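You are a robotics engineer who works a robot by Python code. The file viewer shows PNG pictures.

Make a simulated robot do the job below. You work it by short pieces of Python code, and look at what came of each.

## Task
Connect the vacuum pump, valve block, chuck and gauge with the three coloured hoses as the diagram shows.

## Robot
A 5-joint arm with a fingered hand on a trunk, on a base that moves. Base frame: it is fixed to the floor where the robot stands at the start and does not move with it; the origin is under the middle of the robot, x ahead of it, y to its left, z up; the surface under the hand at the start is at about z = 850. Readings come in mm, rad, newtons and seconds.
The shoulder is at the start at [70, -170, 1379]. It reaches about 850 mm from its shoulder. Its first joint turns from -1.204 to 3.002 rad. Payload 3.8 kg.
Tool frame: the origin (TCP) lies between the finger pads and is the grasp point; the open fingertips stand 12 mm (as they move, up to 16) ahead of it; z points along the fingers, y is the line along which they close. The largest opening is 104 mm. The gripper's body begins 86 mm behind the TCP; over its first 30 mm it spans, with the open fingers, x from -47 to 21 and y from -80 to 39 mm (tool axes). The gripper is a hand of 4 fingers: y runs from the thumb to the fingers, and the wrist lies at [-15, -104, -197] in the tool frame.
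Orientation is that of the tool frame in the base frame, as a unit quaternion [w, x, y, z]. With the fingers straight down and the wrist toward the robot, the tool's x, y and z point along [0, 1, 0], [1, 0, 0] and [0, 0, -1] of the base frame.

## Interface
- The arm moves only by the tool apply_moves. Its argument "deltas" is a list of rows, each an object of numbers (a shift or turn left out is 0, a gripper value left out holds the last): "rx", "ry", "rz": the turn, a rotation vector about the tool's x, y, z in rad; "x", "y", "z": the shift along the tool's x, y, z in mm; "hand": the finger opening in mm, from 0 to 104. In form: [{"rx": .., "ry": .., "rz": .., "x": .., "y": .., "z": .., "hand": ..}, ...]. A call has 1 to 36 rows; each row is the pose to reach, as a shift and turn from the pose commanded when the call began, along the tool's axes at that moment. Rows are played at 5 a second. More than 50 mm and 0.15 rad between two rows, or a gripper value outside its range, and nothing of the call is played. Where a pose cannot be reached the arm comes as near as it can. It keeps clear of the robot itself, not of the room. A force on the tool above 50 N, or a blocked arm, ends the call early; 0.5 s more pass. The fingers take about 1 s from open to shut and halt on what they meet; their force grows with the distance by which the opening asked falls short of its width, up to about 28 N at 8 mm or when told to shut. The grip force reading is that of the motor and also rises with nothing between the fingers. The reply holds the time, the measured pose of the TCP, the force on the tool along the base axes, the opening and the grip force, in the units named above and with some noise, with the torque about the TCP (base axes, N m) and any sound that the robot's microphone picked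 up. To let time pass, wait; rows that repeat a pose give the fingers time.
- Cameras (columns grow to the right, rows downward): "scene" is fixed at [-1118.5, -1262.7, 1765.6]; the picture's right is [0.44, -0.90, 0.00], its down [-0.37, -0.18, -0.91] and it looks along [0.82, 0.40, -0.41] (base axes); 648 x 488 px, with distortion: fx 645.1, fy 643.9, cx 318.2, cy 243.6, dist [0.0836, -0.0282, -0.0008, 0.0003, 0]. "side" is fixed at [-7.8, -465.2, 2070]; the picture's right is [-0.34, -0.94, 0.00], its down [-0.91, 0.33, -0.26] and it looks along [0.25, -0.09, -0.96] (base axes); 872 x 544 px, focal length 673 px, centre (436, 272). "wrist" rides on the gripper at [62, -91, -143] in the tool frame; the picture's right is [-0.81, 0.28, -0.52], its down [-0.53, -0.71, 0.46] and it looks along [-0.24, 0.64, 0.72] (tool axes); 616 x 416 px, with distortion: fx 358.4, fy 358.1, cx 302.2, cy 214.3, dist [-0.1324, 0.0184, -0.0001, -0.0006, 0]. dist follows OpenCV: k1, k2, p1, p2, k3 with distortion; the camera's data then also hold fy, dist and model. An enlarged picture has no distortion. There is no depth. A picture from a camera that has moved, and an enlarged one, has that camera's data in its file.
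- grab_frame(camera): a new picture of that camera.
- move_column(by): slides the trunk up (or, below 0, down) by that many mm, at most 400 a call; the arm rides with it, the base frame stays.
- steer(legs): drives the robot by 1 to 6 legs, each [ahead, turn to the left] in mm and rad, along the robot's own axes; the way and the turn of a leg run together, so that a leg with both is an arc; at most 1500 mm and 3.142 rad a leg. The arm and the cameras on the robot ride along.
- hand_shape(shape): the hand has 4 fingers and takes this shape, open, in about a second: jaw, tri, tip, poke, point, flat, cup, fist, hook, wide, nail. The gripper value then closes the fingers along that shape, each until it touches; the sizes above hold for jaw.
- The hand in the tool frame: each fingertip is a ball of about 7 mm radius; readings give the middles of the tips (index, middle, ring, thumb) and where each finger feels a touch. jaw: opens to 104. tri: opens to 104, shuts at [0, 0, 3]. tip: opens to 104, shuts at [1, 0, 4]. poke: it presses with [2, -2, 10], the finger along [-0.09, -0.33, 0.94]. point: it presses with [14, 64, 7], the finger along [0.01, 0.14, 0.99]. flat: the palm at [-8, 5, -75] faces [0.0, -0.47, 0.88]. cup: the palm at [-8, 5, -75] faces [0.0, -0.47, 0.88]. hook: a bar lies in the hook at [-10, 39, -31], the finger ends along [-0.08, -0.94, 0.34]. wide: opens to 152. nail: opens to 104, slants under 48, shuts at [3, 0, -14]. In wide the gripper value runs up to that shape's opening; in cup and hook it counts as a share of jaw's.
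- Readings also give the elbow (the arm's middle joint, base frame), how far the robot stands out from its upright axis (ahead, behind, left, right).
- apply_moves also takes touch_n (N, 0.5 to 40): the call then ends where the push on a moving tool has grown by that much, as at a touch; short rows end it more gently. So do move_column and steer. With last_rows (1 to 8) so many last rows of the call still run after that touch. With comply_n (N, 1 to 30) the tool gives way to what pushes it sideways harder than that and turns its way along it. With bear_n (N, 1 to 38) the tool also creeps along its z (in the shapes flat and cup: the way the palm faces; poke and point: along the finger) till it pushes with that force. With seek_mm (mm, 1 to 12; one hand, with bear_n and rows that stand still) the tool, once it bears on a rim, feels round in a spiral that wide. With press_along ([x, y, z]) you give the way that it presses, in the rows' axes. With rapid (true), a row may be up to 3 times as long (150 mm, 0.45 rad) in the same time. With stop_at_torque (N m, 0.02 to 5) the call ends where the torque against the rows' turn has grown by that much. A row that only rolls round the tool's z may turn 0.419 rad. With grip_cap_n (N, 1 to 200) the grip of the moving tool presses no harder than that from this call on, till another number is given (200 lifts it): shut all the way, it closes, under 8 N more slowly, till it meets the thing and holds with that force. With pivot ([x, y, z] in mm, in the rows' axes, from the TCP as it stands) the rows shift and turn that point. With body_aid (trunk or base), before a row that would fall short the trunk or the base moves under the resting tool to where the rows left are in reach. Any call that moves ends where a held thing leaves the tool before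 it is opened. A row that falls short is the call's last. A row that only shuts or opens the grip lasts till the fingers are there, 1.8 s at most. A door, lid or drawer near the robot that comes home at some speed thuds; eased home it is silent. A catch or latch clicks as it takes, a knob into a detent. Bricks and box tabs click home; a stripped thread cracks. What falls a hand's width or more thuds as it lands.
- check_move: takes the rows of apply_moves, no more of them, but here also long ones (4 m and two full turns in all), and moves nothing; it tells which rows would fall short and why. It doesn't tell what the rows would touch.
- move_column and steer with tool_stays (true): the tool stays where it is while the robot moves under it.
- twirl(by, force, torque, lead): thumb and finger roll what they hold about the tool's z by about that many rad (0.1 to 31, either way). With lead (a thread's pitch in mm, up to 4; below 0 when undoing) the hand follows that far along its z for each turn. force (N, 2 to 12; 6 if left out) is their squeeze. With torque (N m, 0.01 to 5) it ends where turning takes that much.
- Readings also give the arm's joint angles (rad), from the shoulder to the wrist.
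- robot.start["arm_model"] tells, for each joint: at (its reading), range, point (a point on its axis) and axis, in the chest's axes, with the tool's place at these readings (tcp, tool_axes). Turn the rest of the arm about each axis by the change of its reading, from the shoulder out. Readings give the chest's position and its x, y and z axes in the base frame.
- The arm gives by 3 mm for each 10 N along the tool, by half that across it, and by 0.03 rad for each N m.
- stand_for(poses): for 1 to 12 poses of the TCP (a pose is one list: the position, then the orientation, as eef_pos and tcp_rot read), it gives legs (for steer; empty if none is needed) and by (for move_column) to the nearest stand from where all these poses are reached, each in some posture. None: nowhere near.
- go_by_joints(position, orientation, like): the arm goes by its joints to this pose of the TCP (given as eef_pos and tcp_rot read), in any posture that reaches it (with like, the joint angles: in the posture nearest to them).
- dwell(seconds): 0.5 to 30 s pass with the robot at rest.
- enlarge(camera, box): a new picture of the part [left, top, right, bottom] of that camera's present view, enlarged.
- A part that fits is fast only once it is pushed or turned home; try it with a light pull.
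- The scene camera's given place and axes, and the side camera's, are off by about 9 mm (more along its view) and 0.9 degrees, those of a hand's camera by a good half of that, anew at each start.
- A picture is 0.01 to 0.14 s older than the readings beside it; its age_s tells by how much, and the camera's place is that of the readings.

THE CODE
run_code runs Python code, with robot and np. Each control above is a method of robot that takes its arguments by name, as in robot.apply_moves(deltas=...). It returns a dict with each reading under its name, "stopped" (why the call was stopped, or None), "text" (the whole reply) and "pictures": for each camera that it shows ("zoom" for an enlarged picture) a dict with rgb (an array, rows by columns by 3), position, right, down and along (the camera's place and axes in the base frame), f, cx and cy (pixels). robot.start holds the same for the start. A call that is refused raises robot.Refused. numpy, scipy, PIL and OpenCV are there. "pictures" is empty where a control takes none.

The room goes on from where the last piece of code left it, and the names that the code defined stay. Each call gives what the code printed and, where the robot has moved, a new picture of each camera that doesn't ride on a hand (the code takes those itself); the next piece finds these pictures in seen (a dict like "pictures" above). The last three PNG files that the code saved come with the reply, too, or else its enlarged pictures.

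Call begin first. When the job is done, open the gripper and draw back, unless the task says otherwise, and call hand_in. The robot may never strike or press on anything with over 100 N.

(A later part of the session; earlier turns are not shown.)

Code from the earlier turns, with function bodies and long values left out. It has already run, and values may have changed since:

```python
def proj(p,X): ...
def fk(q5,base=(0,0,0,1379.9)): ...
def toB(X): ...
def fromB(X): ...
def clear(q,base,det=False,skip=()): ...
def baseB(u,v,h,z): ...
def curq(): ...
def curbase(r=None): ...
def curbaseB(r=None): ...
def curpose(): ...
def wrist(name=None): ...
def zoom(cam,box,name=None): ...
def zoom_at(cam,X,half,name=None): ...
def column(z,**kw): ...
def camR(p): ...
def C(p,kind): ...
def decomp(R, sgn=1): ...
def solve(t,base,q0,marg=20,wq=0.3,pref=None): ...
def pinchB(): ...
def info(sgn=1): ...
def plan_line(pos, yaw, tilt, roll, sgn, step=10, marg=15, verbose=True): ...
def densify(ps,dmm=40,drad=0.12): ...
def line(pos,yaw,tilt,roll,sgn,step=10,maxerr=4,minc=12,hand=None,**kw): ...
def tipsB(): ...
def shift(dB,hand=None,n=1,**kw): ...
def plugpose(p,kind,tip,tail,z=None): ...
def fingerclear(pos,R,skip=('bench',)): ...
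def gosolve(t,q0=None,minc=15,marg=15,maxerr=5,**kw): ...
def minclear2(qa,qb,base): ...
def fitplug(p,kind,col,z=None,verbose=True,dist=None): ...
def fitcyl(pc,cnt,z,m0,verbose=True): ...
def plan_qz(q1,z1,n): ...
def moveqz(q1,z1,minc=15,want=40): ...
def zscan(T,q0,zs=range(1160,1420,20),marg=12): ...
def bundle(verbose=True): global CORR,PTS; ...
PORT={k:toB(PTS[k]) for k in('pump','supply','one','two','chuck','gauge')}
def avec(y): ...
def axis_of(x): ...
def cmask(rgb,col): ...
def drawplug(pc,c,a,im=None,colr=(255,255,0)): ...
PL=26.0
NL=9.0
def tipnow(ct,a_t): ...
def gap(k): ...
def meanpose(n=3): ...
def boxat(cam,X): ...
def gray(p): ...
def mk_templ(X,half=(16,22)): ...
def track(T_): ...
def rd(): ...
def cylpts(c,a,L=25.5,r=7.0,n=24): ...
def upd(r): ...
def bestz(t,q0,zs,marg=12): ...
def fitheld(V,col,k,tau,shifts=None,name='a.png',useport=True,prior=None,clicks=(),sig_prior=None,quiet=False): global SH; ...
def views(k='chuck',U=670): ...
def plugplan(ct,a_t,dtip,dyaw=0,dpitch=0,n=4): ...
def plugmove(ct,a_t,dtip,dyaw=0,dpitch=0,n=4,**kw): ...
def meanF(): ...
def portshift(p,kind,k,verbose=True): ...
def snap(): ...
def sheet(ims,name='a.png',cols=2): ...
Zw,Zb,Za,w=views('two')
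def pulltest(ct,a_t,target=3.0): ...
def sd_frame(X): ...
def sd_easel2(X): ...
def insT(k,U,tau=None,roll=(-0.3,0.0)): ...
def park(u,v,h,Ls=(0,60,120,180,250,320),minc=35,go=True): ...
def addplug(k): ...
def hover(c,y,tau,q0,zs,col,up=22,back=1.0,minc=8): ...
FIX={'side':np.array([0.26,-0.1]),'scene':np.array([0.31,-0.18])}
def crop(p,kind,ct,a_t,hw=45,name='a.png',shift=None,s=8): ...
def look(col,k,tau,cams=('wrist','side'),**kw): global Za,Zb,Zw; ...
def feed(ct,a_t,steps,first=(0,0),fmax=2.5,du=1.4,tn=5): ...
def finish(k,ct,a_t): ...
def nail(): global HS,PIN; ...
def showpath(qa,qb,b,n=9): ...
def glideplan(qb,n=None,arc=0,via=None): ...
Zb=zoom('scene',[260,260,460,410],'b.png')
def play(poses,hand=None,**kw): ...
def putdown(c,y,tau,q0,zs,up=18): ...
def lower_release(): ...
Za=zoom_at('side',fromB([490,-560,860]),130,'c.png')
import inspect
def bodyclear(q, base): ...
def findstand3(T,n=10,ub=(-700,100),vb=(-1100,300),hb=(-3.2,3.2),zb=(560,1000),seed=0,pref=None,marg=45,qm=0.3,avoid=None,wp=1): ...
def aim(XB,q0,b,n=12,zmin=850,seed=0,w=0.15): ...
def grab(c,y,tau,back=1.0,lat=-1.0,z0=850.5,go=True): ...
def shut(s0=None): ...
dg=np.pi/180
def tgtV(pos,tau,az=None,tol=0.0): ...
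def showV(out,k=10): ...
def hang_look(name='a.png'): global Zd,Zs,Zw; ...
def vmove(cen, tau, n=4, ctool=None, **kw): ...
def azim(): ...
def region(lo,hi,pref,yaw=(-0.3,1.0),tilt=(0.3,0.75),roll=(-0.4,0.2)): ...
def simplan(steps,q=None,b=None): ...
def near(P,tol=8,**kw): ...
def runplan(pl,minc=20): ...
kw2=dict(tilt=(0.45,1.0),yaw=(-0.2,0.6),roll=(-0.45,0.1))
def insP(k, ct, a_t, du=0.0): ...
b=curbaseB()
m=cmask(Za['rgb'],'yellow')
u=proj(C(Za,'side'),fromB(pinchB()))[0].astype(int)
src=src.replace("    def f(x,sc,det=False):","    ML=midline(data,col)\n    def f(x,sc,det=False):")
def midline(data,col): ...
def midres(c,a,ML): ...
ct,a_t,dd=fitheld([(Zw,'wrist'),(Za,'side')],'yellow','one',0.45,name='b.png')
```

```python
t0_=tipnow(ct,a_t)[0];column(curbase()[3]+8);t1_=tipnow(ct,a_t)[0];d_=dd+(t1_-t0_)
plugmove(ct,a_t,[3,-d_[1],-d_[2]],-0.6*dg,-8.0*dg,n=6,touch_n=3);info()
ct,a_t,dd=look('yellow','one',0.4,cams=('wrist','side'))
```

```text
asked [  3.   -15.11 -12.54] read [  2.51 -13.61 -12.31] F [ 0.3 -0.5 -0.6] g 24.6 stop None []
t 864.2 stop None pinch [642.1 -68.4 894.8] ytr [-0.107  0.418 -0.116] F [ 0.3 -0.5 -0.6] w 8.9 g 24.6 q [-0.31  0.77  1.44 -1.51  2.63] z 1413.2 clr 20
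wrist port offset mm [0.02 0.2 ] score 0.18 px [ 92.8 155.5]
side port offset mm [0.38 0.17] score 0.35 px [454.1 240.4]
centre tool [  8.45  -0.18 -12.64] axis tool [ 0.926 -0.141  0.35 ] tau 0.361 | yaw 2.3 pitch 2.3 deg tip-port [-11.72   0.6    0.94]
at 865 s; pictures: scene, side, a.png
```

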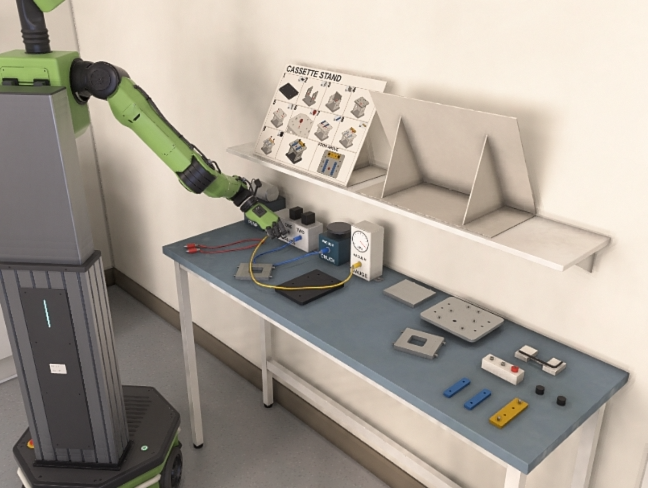

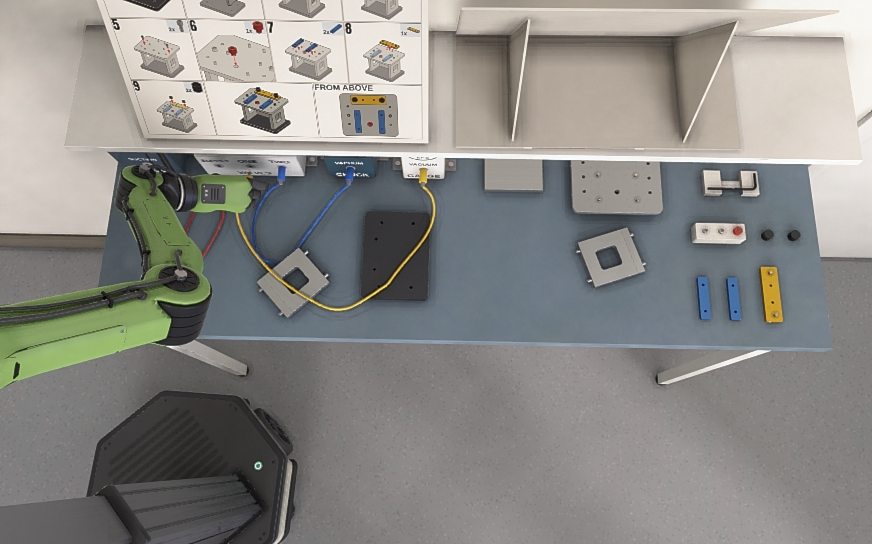

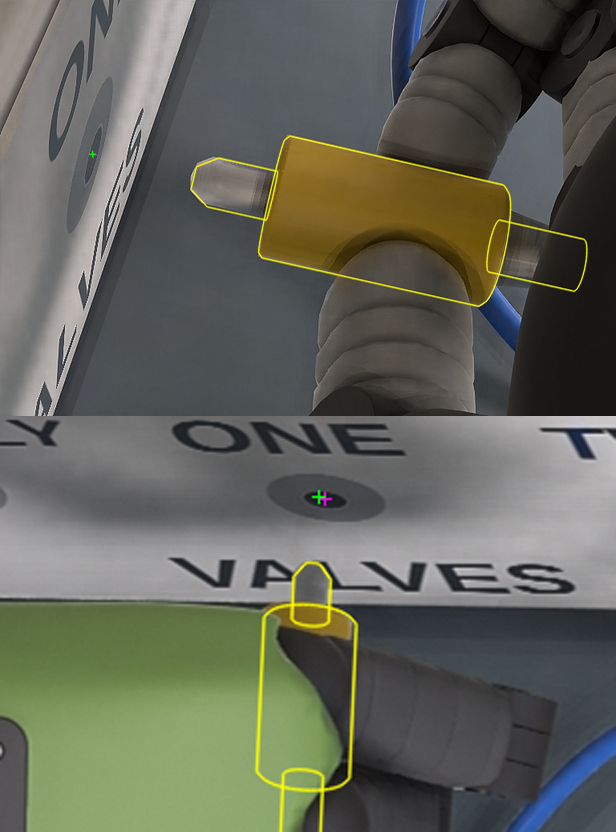

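```python
a_fix=np.array([0.918,-0.108,0.382]);a_fix/=np.linalg.norm(a_fix)
tt=ct+22*a_t;a_t=a_fix;ct=tt-22*a_t
plugmove(ct,a_t,[6.5,-0.6,-0.8],0,0,n=4,touch_n=3);info()
FIX1={'side':np.array([0.42,0.17])}
ct,a_t,dd=look('yellow','one',0.4,cams=('wrist','side'),shifts=FIX1,prior=(ct,a_t),sig_prior=0.6)
crop(Za,'side',ct,a_t,hw=45,name='b.png',shift=SH['side'],s=6)
```

```text
asked [ 6.5 -0.6 -0.8] read [ 7.14  1.13 -1.76] F [-0.5  0.1  0.1] g 24.0 stop None []
t 865.8 stop None pinch [649.1 -67.3 893.1] ytr [-0.106  0.419 -0.112] F [-0.5  0.1  0.1] w 8.9 g 24.0 q [-0.3   0.77  1.41 -1.5   2.62] z 1413.2 clr 17
wrist port offset mm [ 1.42 -1.01] score 0.10 px [169.9 141.8]
centre tool [  7.12   1.38 -15.83] axis tool [ 0.916 -0.119  0.382] tau 0.395 | yaw 0.9 pitch 0.6 deg tip-port [-7.31  0.2   1.12]
px per mm 19.1174250230168 origin 405 215
at 866 s; pictures: scene, side, a.png, b.png
```

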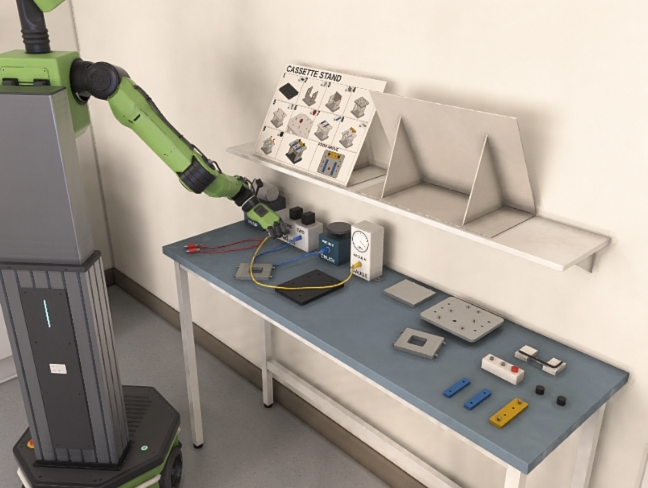

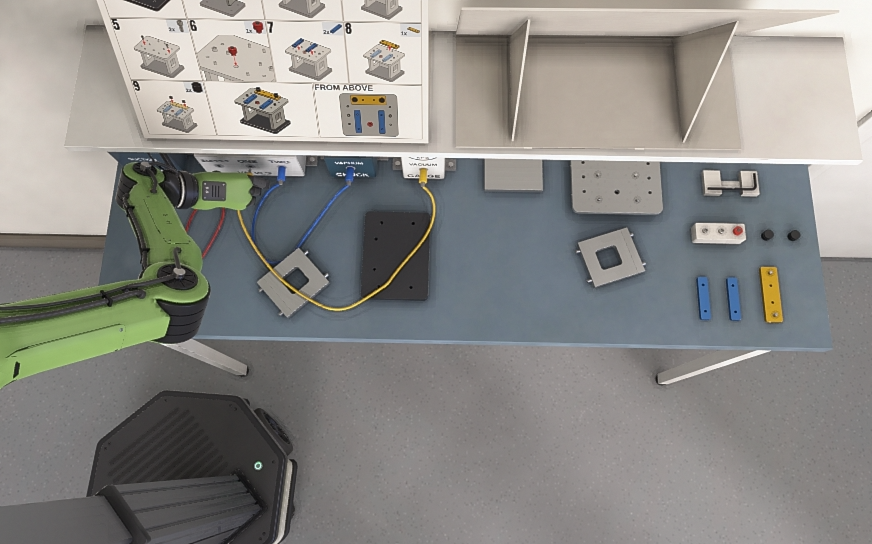

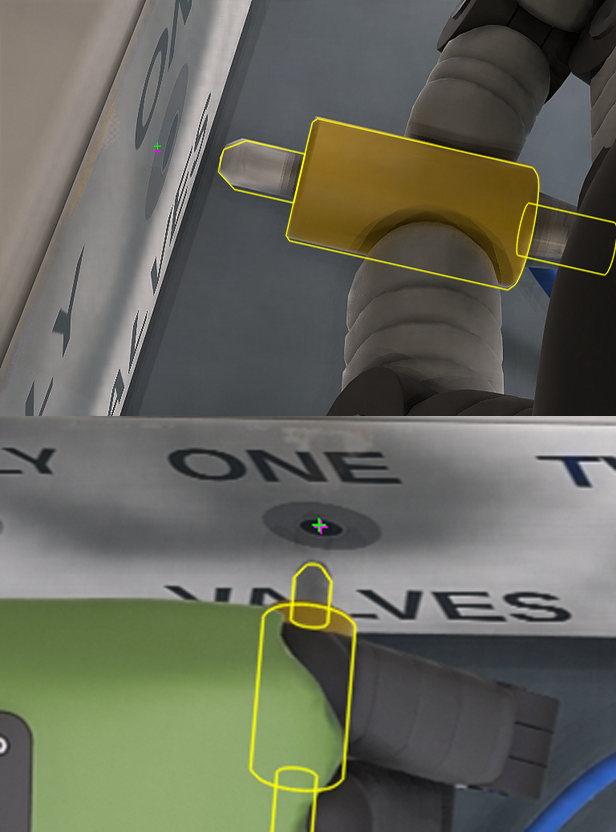

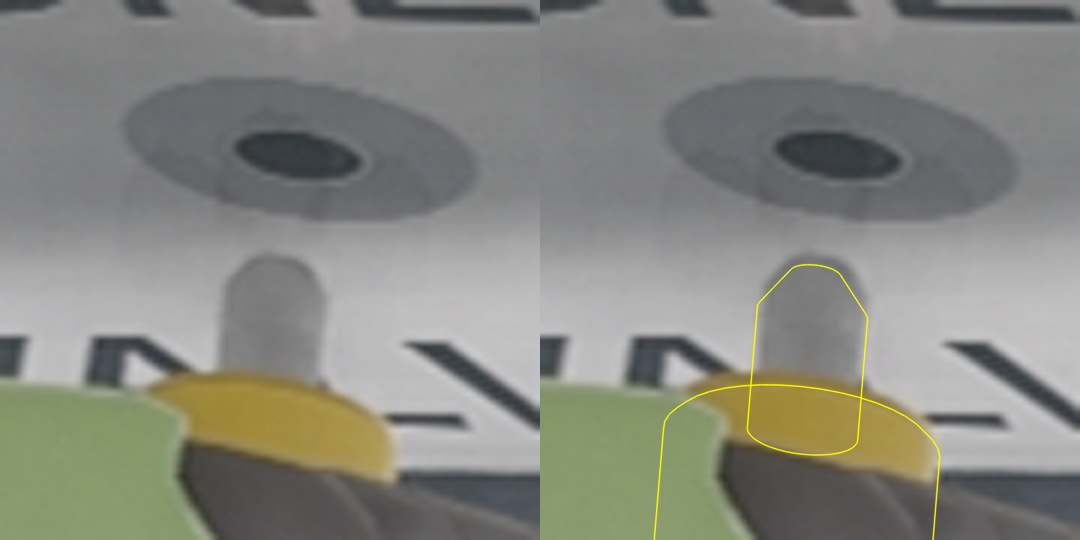

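```python
ct,a_t,dd=fitheld([(Zw,'wrist'),(Za,'side')],'yellow','one',0.4,shifts={'side':np.array([0.42,0.17]),'wrist':np.array([1.42,-1.01])},prior=(ct,a_fix),sig_prior=1.5)
crop(Za,'side',ct,a_t,hw=45,name='b.png',shift=SH['side'],s=6)
```

```text
centre tool [  7.29   1.04 -13.83] axis tool [ 0.923 -0.126  0.364] tau 0.376 | yaw 1.4 pitch 1.6 deg tip-port [-6.34  0.42 -0.26]
px per mm 19.08765737002827 origin 406 214
at 866 s; pictures: a.png, b.png
```

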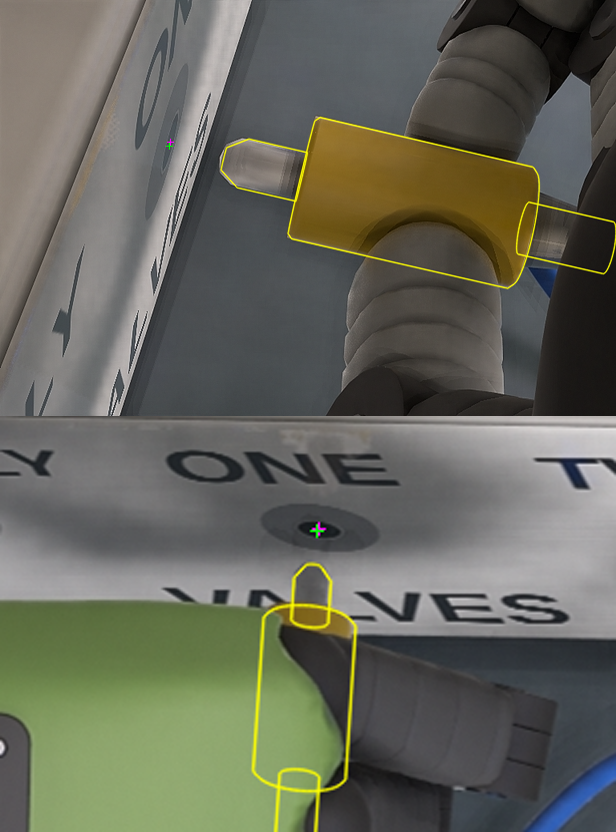

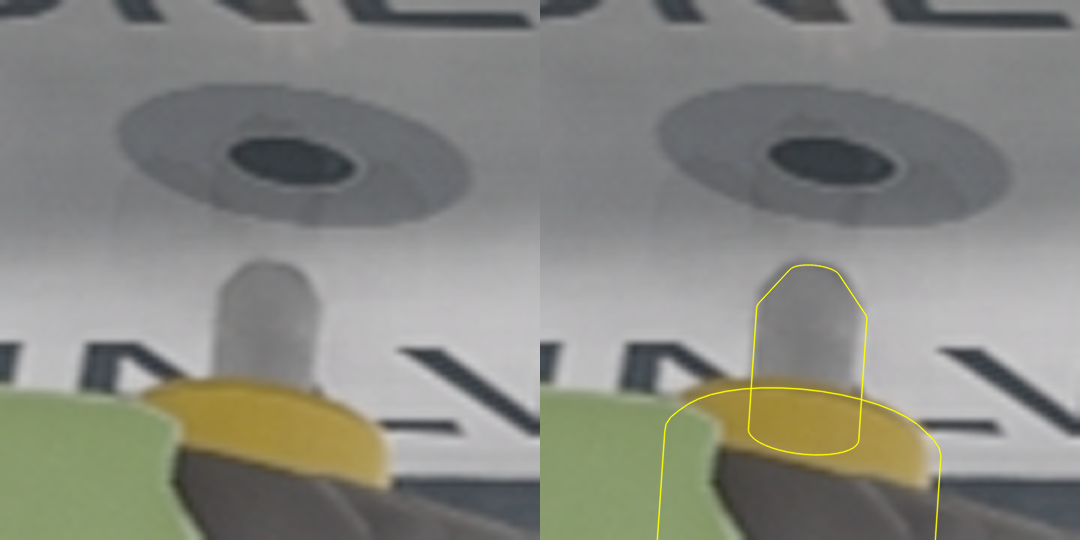

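```python
plugmove(ct,a_t,[4.0,-0.55,0.1],-0.5*dg,-0.6*dg,n=3,touch_n=3);info()
ct2,a_t2,dd=look('yellow','one',0.4,cams=('wrist','side'),shifts=FIX1,prior=(ct,a_fix),sig_prior=1.2)
crop(Za,'side',ct2,a_t2,hw=45,name='b.png',shift=SH['side'],s=6)
```

```text
asked [ 4.   -0.55  0.1 ] read [ 2.12 -4.27  0.85] F [-0.1 -0.   0.1] g 24.2 stop None []
t 867.2 stop None pinch [651.1 -71.3 894.3] ytr [-0.113  0.409 -0.119] F [-0.1 -0.   0.1] w 8.9 g 24.2 q [-0.28  0.77  1.39 -1.5   2.6 ] z 1413.2 clr 15
wrist port offset mm [ 1.8 -0.6] score 0.17 px [181.9 184.7]
centre tool [  9.86  -1.11 -10.44] axis tool [ 0.93  -0.146  0.338] tau 0.349 | yaw 2.2 pitch 2.5 deg tip-port [-0.38 -1.85 -0.95]
px per mm 19.049337511090314 origin 416 198
at 868 s; pictures: scene, side, a.png, b.png
```

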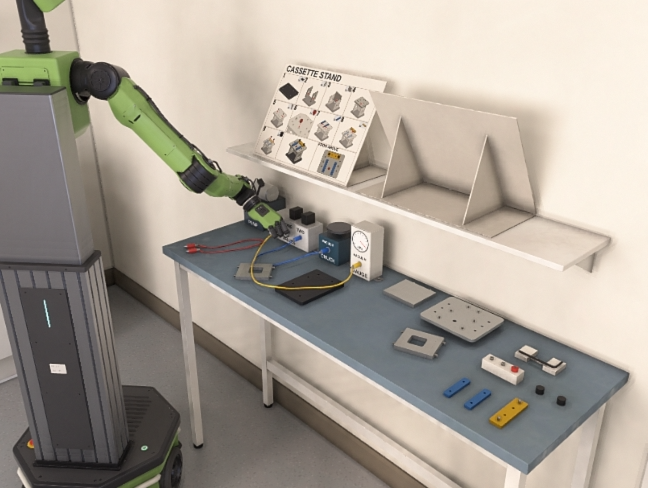

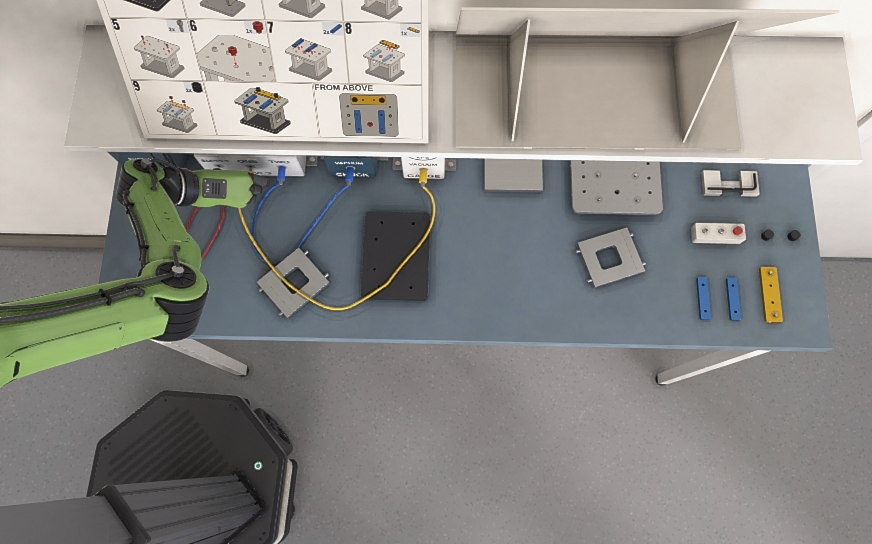

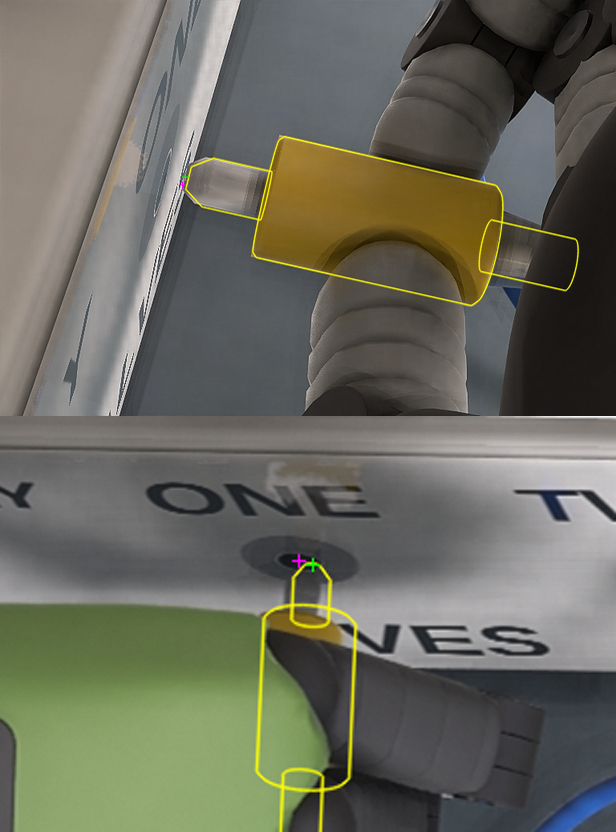

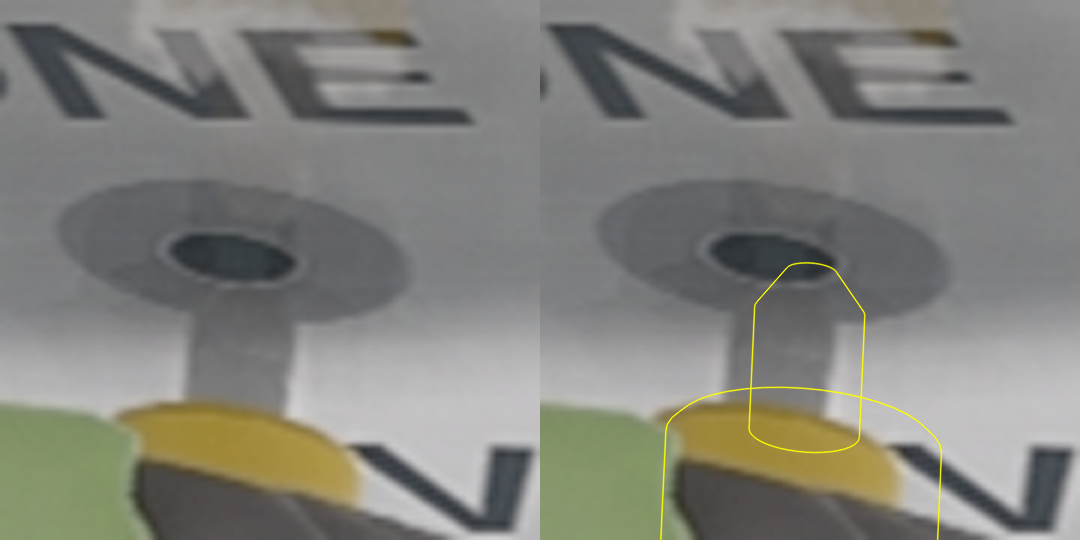

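```python
F0=(meanF()+meanF())/2;print(F0)
feed(ct,a_t,4,first=(0.8,0.0))
Za=zoom_at('side',fromB([670,PORT['one'][1],PORT['one'][2]]),72.6);crop(Za,'side',ct,a_t,hw=45,name='b.png',shift=SH['side'],s=6)
```

```text
[0.114 0.232 0.13 ]
asked [1.4 0.8 0. ] read [3.04 1.28 0.15] F [-0.1 -0.1  0.1] g 24.4 stop None []
   F [-0.   -0.05 -0.09] w 8.8
asked [1.4 0.  0. ] read [ 0.82  0.66 -0.1 ] F [ 0.2  1.1 -0.4] g 24.2 stop None []
   F [-0.63  0.08 -1.09] w 8.8
asked [ 1.4   0.   -0.24] read [ 1.11 -1.2   0.6 ] F [-1.3 -0.4  0.3] g 23.6 stop None []
   F [-2.02 -0.64 -0.7 ] w 8.8
asked [ 1.4  -0.08 -0.1 ] read [ 0.92  0.02 -0.96] F [-4.   0.2  0.1] g 23.8 stop None []
   F [-3.66  0.43  0.64] w 9.6
px per mm 19.07478859069025 origin 417 188
at 874 s; pictures: scene, side, a.png, b.png
```

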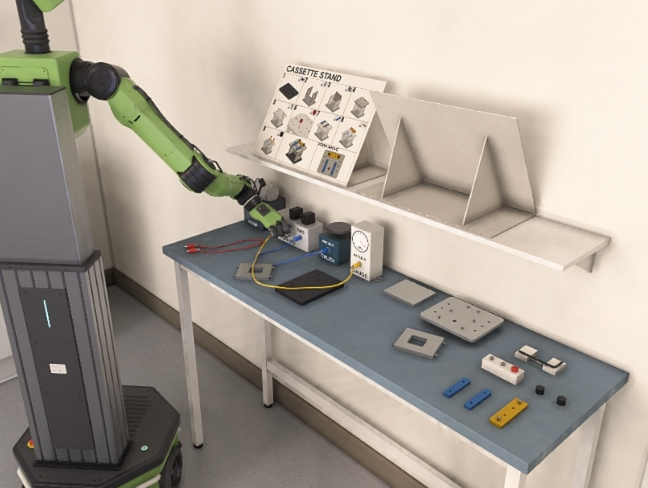

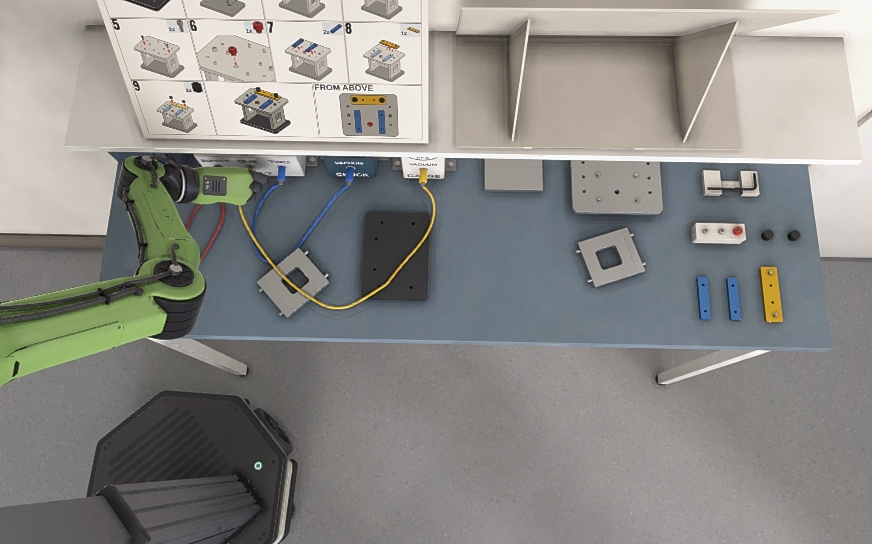

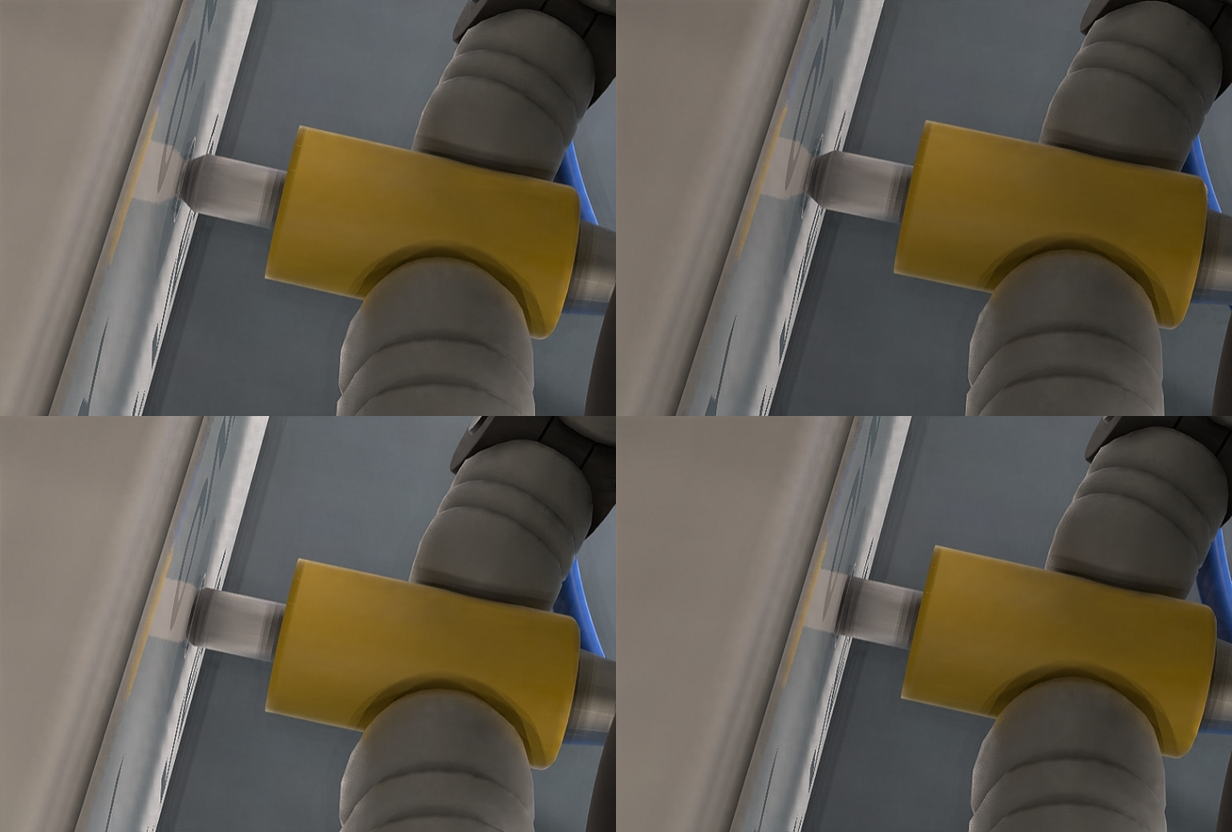

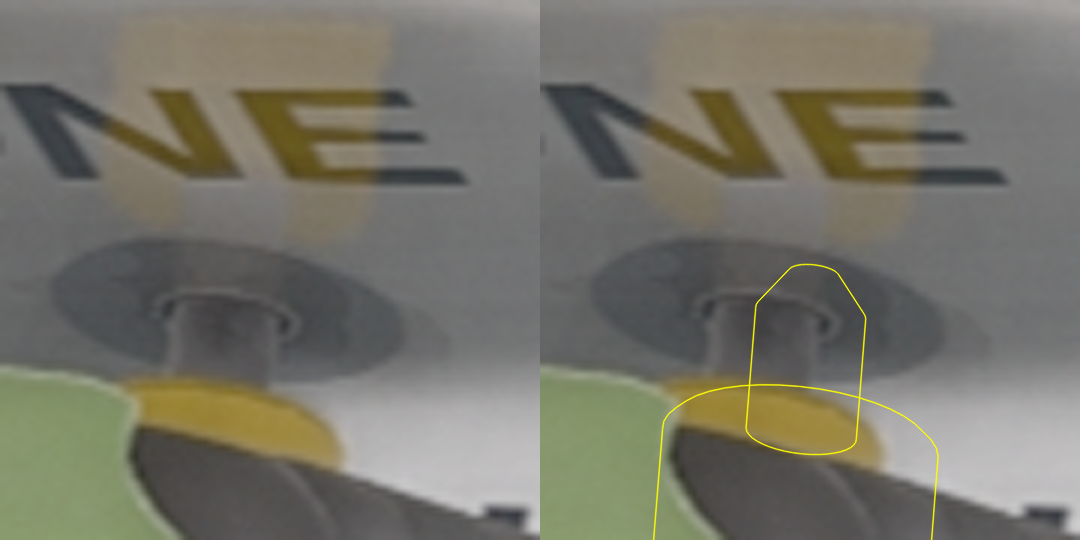

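```python
h=feed(ct,a_t,10,fmax=15,tn=7);print(h);info();print(clear(curq(),curbase(),det=True))
```

```text
asked [1.4 0.  0. ] read [ 1.22  0.52 -1.13] F [-5.4  0.4  0.5] g 23.4 stop None []
   F [-4.48  0.08  0.28] w 9.4
asked [1.4 0.  0. ] read [ 0.45 -0.04  0.3 ] F [-7.1  0.4  0.8] g 23.5 stop None []
   F [-6.54 -0.81 -0.03] w 9.1
asked [ 1.4  -0.14  0.  ] read [0.28 0.11 0.  ] F [-7.  -0.8  0.5] g 24.3 stop None []
   F [-7.89 -0.33  0.12] w 9.1
asked [1.4 0.  0. ] read [-0.26  0.06  1.1 ] F [-9.4  0.3 -0.2] g 24.1 stop None []
   F [-9.9   0.12 -0.23] w 9.1
asked [1.4 0.  0. ] read [ 1.22 -1.66  0.56] F [-11.4   1.3  -0.6] g 23.6 stop None []
   F [-11.39   0.78  -0.97] w 9.1
asked [ 1.4   0.13 -0.2 ] read [3.18 0.3  0.5 ] F [-9.6 -0.2 -1.2] g 24.2 stop None ['heard: snap']
   F [-9.28  0.08 -0.8 ] w 9.1
True
t 882.6 stop None pinch [663.8 -70.3 895.7] ytr [-0.126  0.409 -0.112] F [-9.2  0.6 -0.4] w 9.1 g 24.0 q [-0.22  0.77  1.34 -1.49  2.57] z 1413.6 clr 13
{'bench': (31, 14), 'wall': (88, 21), 'shelf': (37, 8), 'bracket': (13, 21), 'easel1': (59, 8), 'pump': (53, 21), 'motor': (14, 21), 'valve': (6, 14), 'knobs': (33, 12), 'chuck': (95, 12), 'gauge': (236, 12), 'plate': (178, 12), 'plug_two': (11, 11), 'plug_chuck': (131, 12), 'apron': (54, 14), 'legFL': (234, 20), 'legFR': (987, 12), 'legRL': (181, 14), 'legRR': (964, 12), 'floor': (884, 14), 'machine': (1397, 0), 'plug_gauge': (268, 12), 'easel2': (117, 16)}
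at 883 s; pictures: scene, side, a.png
```

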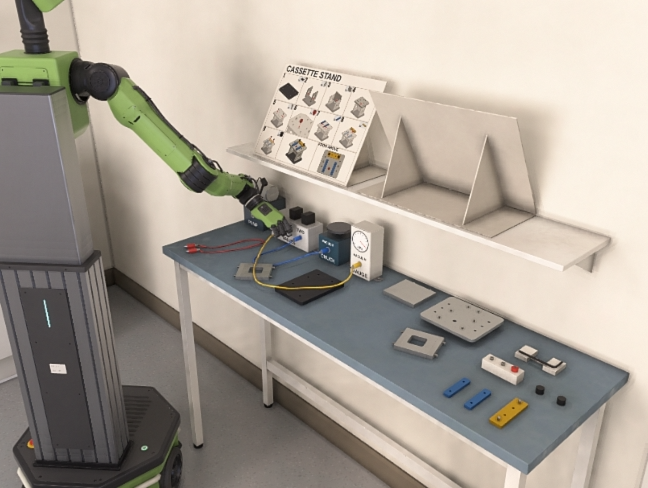

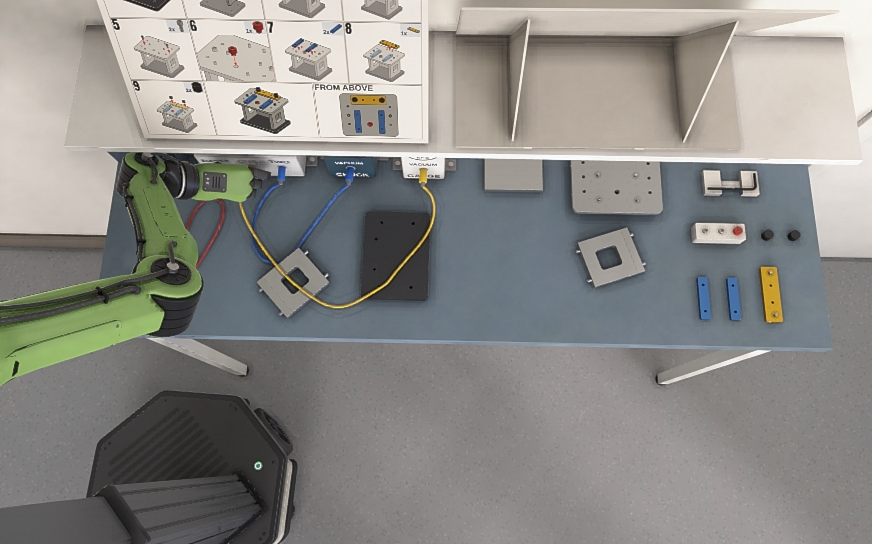

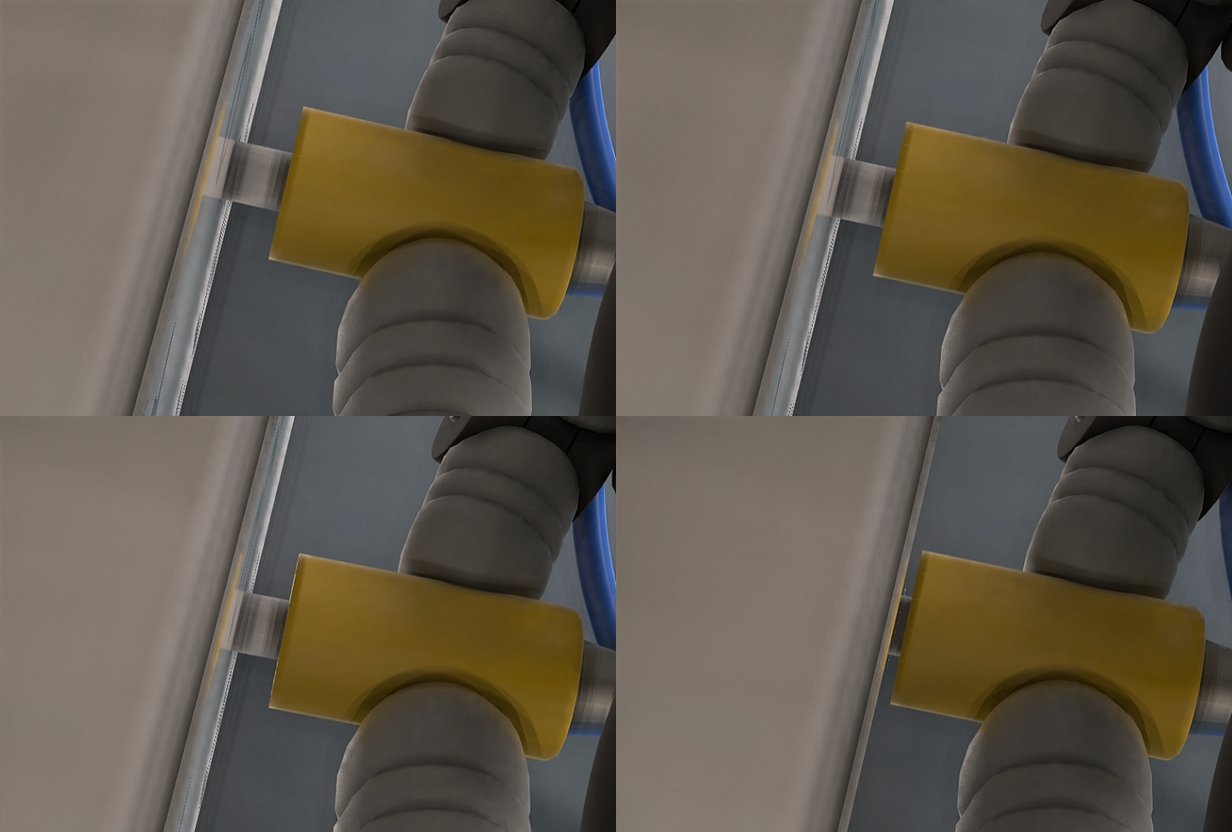

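```python
plugmove(ct,a_t,[1.8,0,0],n=2,touch_n=7);print('F',meanF().round(2));s0=snap()
plugmove(ct,a_t,[1.2,0,0],n=2,touch_n=7);print('F',meanF().round(2));s1=snap()
s2=pulltest(ct,a_t,target=3.0);s3=snap();sheet([s0,s1,s2,s3])
```

```text
asked [1.8 0.  0. ] read [ 0.31  0.79 -0.79] F [-9.9  1.4 -2.5] g 24.3 stop None []
F [-11.26   2.13  -1.85]
asked [1.2 0.  0. ] read [-0.09 -0.04  0.1 ] F [-10.9   2.2  -1.4] g 23.7 stop None []
F [-10.88   2.49  -2.33]
F [-10.85   2.09  -2.01]
asked [-1.8  0.   0. ] read [-0.29  0.11  0.15] F [-7.8  2.  -2.5] g 23.6 stop None []
F [-8.8   0.82 -3.32]
asked [-1.8  0.   0. ] read [-0.33  0.3  -0.4 ] F [-7.   0.4 -0.6] g 23.5 stop None []
F [-5.6   0.36 -1.45]
asked [-1.8  0.   0. ] read [-0.63  0.51  0.2 ] F [-3.  -1.5 -1.3] g 24.2 stop None []
F [-3.24 -0.52 -0.63]
asked [-1.8  0.   0. ] read [-0.49  1.75 -1.95] F [ 0.9 -0.5 -2.7] g 24.1 stop None []
F [ 0.07  0.08 -1.97]
asked [-1.  0.  0.] read [-0.26  0.11 -0.3 ] F [ 1.   0.5 -1.1] g 23.4 stop None []
F [ 2.32  1.1  -0.52]
asked [-1.  0.  0.] read [ 0.13 -0.06  0.3 ] F [ 4.3  0.4 -2. ] g 23.5 stop None []
F [ 4.55  0.96 -0.8 ]
asked [2. 0. 0.] read [ 0.42 -0.25  0.25] F [ 2.7  1.4 -1.3] g 23.9 stop None []
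F [ 2.55  2.32 -1.32]
at 894 s; pictures: scene, side, a.png
```

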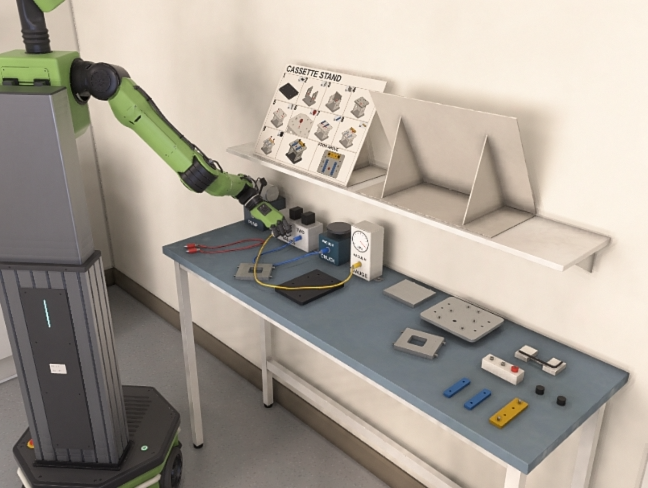

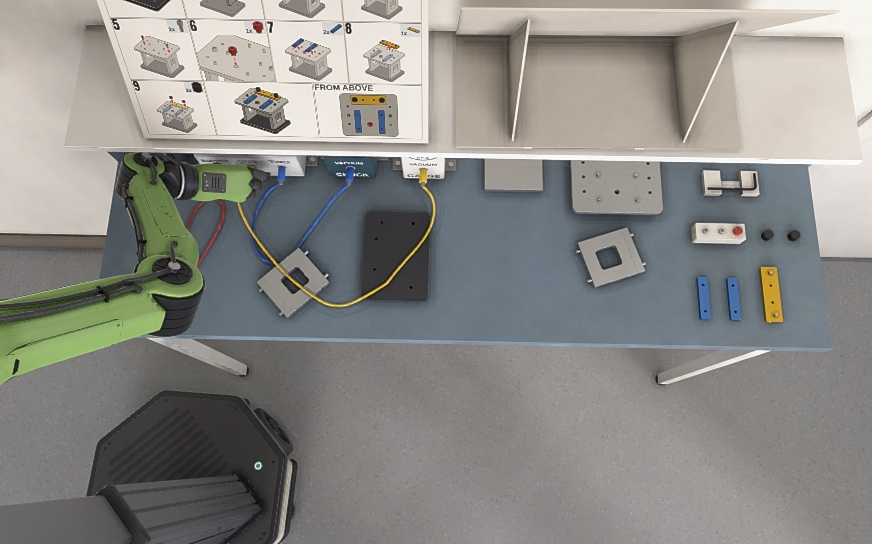

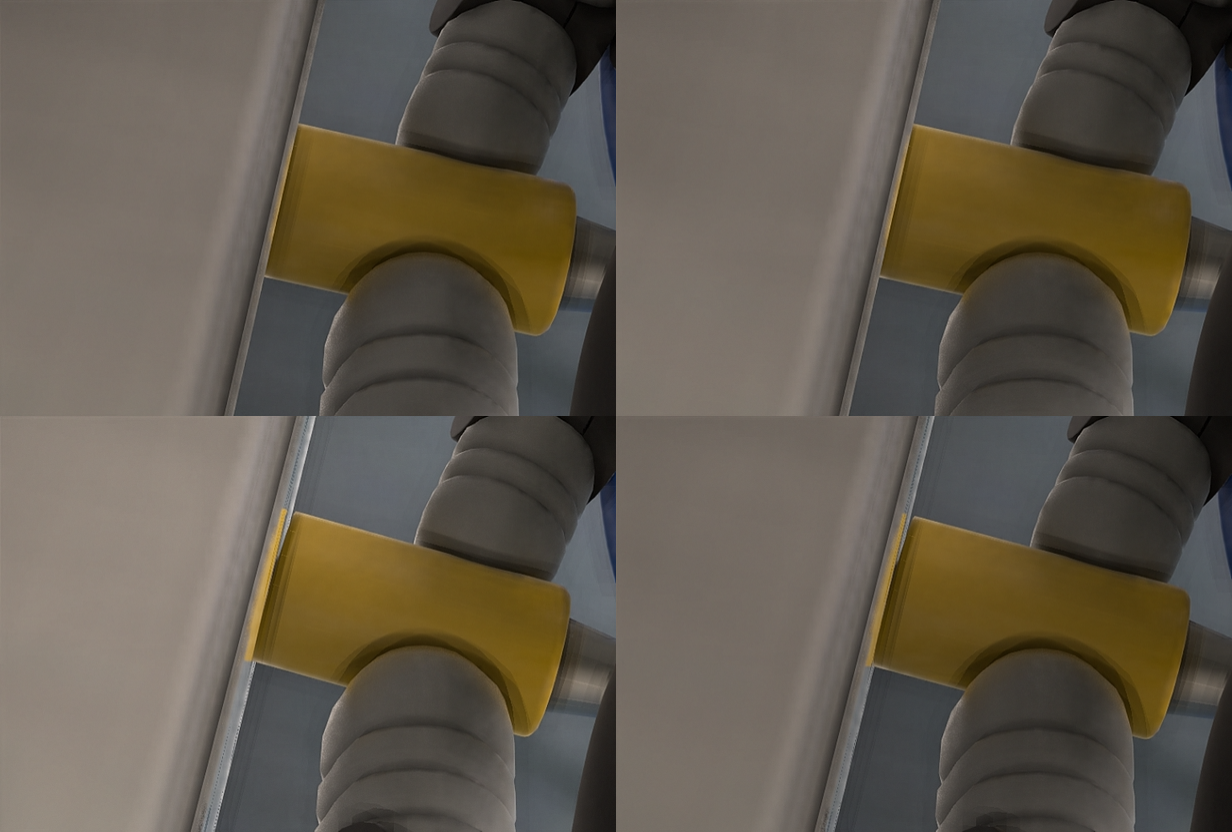

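```python
plugmove(ct,a_t,[3.0,0.7,-0.4],n=2,touch_n=8);F=meanF();print(F.round(2))
if F[0]>-3: plugmove(ct,a_t,[1.5,0,0],n=2,touch_n=8);F=meanF();print(F.round(2))
plugmove(ct,a_t,[0.4*F[0],0.3*F[1],0.3*F[2]],n=2);print(meanF().round(2))
upd(robot.apply_moves(deltas=[{'hand':13},{'hand':19}]));info();s0=snap();addplug('one')
p=pinchB();y,t,ro=decomp(curpose()[1])
line([p[0]-10,p[1],p[2]+10],(y-0.03,y+0.05),(t,t+0.05),(-0.22,0.0),1,step=5,minc=8,touch_n=3)
line([p[0]-35,p[1],p[2]+30],(y-0.03,y+0.1),(t,t+0.15),(-0.3,0.0),1,step=10,minc=8)
line([570,-75,950],(-0.1,0.2),(0.4,0.6),(-0.35,0.0),1,step=15,minc=10)
w=wrist();c=proj(C(w,'wrist'),fromB([668,-98,896]))[0];s1=zoom('wrist',[c[0]-90,c[1]-60,c[0]+90,c[1]+61]);sheet([s0,s1])
```

```text
asked [ 3.   0.7 -0.4] read [ 0.46 -2.22  1.55] F [-3.7  2.2 -0.4] g 23.8 stop None []
[-3.93  2.5  -0.6 ]
asked [-1.57  0.75 -0.18] read [-0.25  0.43 -0.19] F [-2.1  0.2  0. ] g 24.0 stop None []
[-1.64 -1.06 -0.22]
t 897.9 stop None pinch [664.6 -66.9 894.1] ytr [-0.119  0.405 -0.11 ] F [ 0.2 -0.  -0.4] w 17.9 g 0.1 q [-0.22  0.76  1.34 -1.49  2.57] z 1411.9 clr 11
plan n 3 err 0.4 clr 10 dq 0.08 end ytr [-0.068  0.456 -0.1  ] q [-0.34  0.8   1.46 -1.47  2.64]
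t 899.1 stop None pinch [653.5 -68.  904.6] ytr [-0.067  0.456 -0.097] F [ 0.7  0.2 -0.2] w 18.5 g 0.1 q [-0.34  0.8   1.47 -1.47  2.65] z 1411.9 clr 12
plan n 4 err 0.0 clr 15 dq 0.05 end ytr [-0.019  0.434 -0.158] q [-0.44  0.84  1.62 -1.57  2.66]
t 900.5 stop None pinch [628.5 -67.6 923.9] ytr [-0.02   0.436 -0.155] F [-0.7  0.1  1. ] w 18.5 g 0.0 q [-0.45  0.84  1.62 -1.56  2.66] z 1411.9 clr 28
plan n 5 err 0.0 clr 37 dq 0.05 end ytr [-0.067  0.4   -0.26 ] q [-0.58  0.86  1.82 -1.79  2.74]
t 902.0 stop None pinch [570.9 -74.5 950.3] ytr [-0.063  0.399 -0.255] F [-0.1  0.2  0.6] w 18.5 g 0.0 q [-0.58  0.86  1.81 -1.78  2.74] z 1411.9 clr 55
at 902 s; pictures: scene, side, a.png
```

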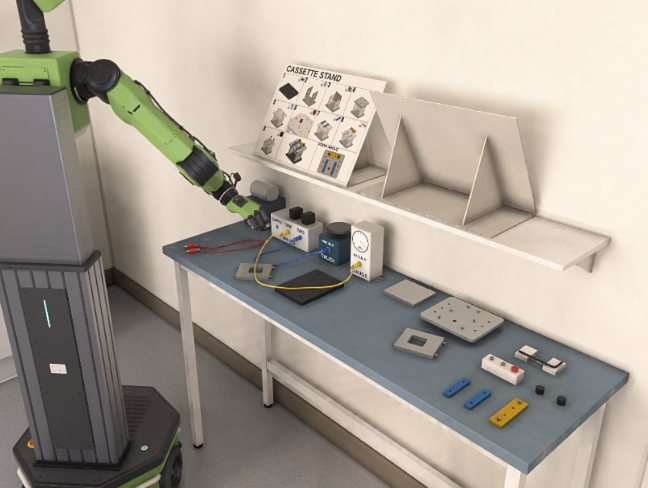

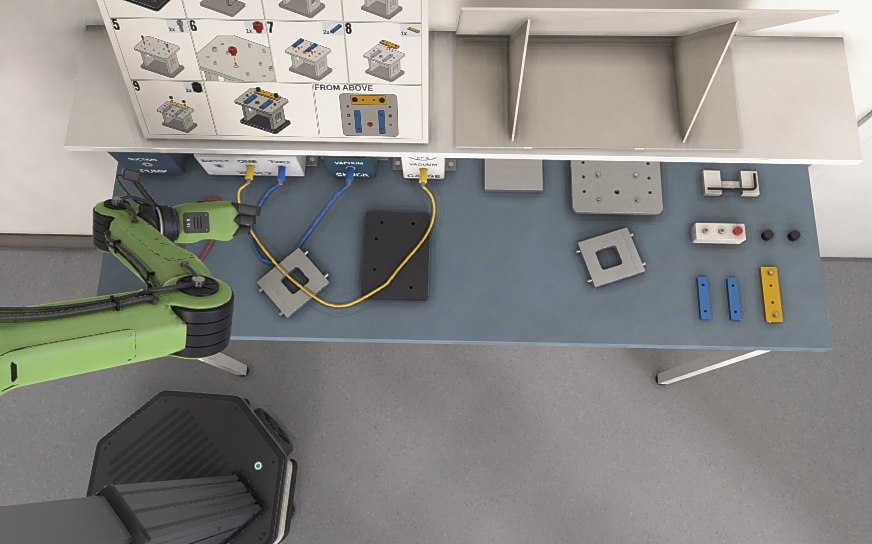

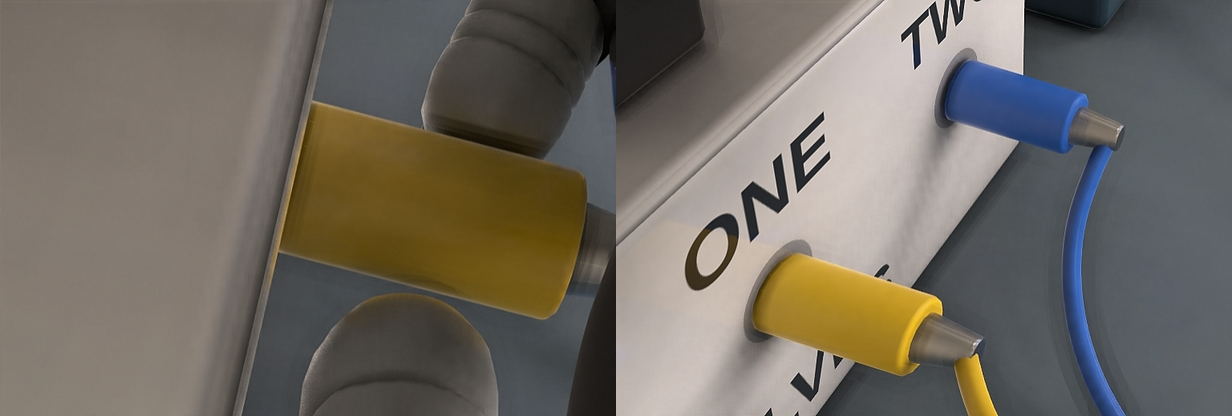

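```python
pl=simplan([('a',near([500,-110,975],**kw2)),('s',(-150,0))]);runplan(pl)
Z=zoom('side',[90,185,290,335],'a.png');print(fitplug(Z,'side','red'))
Zs=zoom_at('scene',fromB([700,90,980]),54,'b.png');print(curbaseB())
```

```text
arm   base [  60.39  218.05    0.73 1411.9 ] pinch [ 502. -110.  974.] ytr [-0.2   0.45 -0.37] d 330 clr 55 [-0.76  0.88  1.95 -1.97  2.94]
steer base [ -51.27  117.89    0.73 1411.9 ] pinch [ 390. -210.  974.] ytr [-0.2   0.45 -0.37] d 326 clr 71 [-0.76  0.88  1.95 -1.97  2.94]
t 903.2 stop None pinch [ 501.3 -112.7  975.9] ytr [-0.204  0.448 -0.377] F [ 0.1 -0.9  0.4] w 18.5 g 0.0 q [-0.76  0.88  1.95 -1.97  2.93] z 1411.9 clr 68
t 905.0 stop None pinch [ 390.3 -212.7  976.7] ytr [-0.199  0.447 -0.376] F [ 0.5  0.5 -0.2] w 18.5 g 0.0 q [-0.76  0.88  1.95 -1.97  2.93] z 1413.9 clr 128
plug [425.8 130.7 857.7] yaw 153.3 rms 0.65 grow 0.02 [0, 132]
plug [411.1  96.7 857.7] yaw 149.1 rms 1.93 grow -1.17 [0, 164]
[(array([425.819, 130.707, 857.7  ]), 2.6764430425283603), (array([411.14 ,  96.727, 857.7  ]), 2.602846492576651)]
[ -53.398  114.544    0.735 1413.9  ]
at 905 s; pictures: scene, side, a.png, b.png
```

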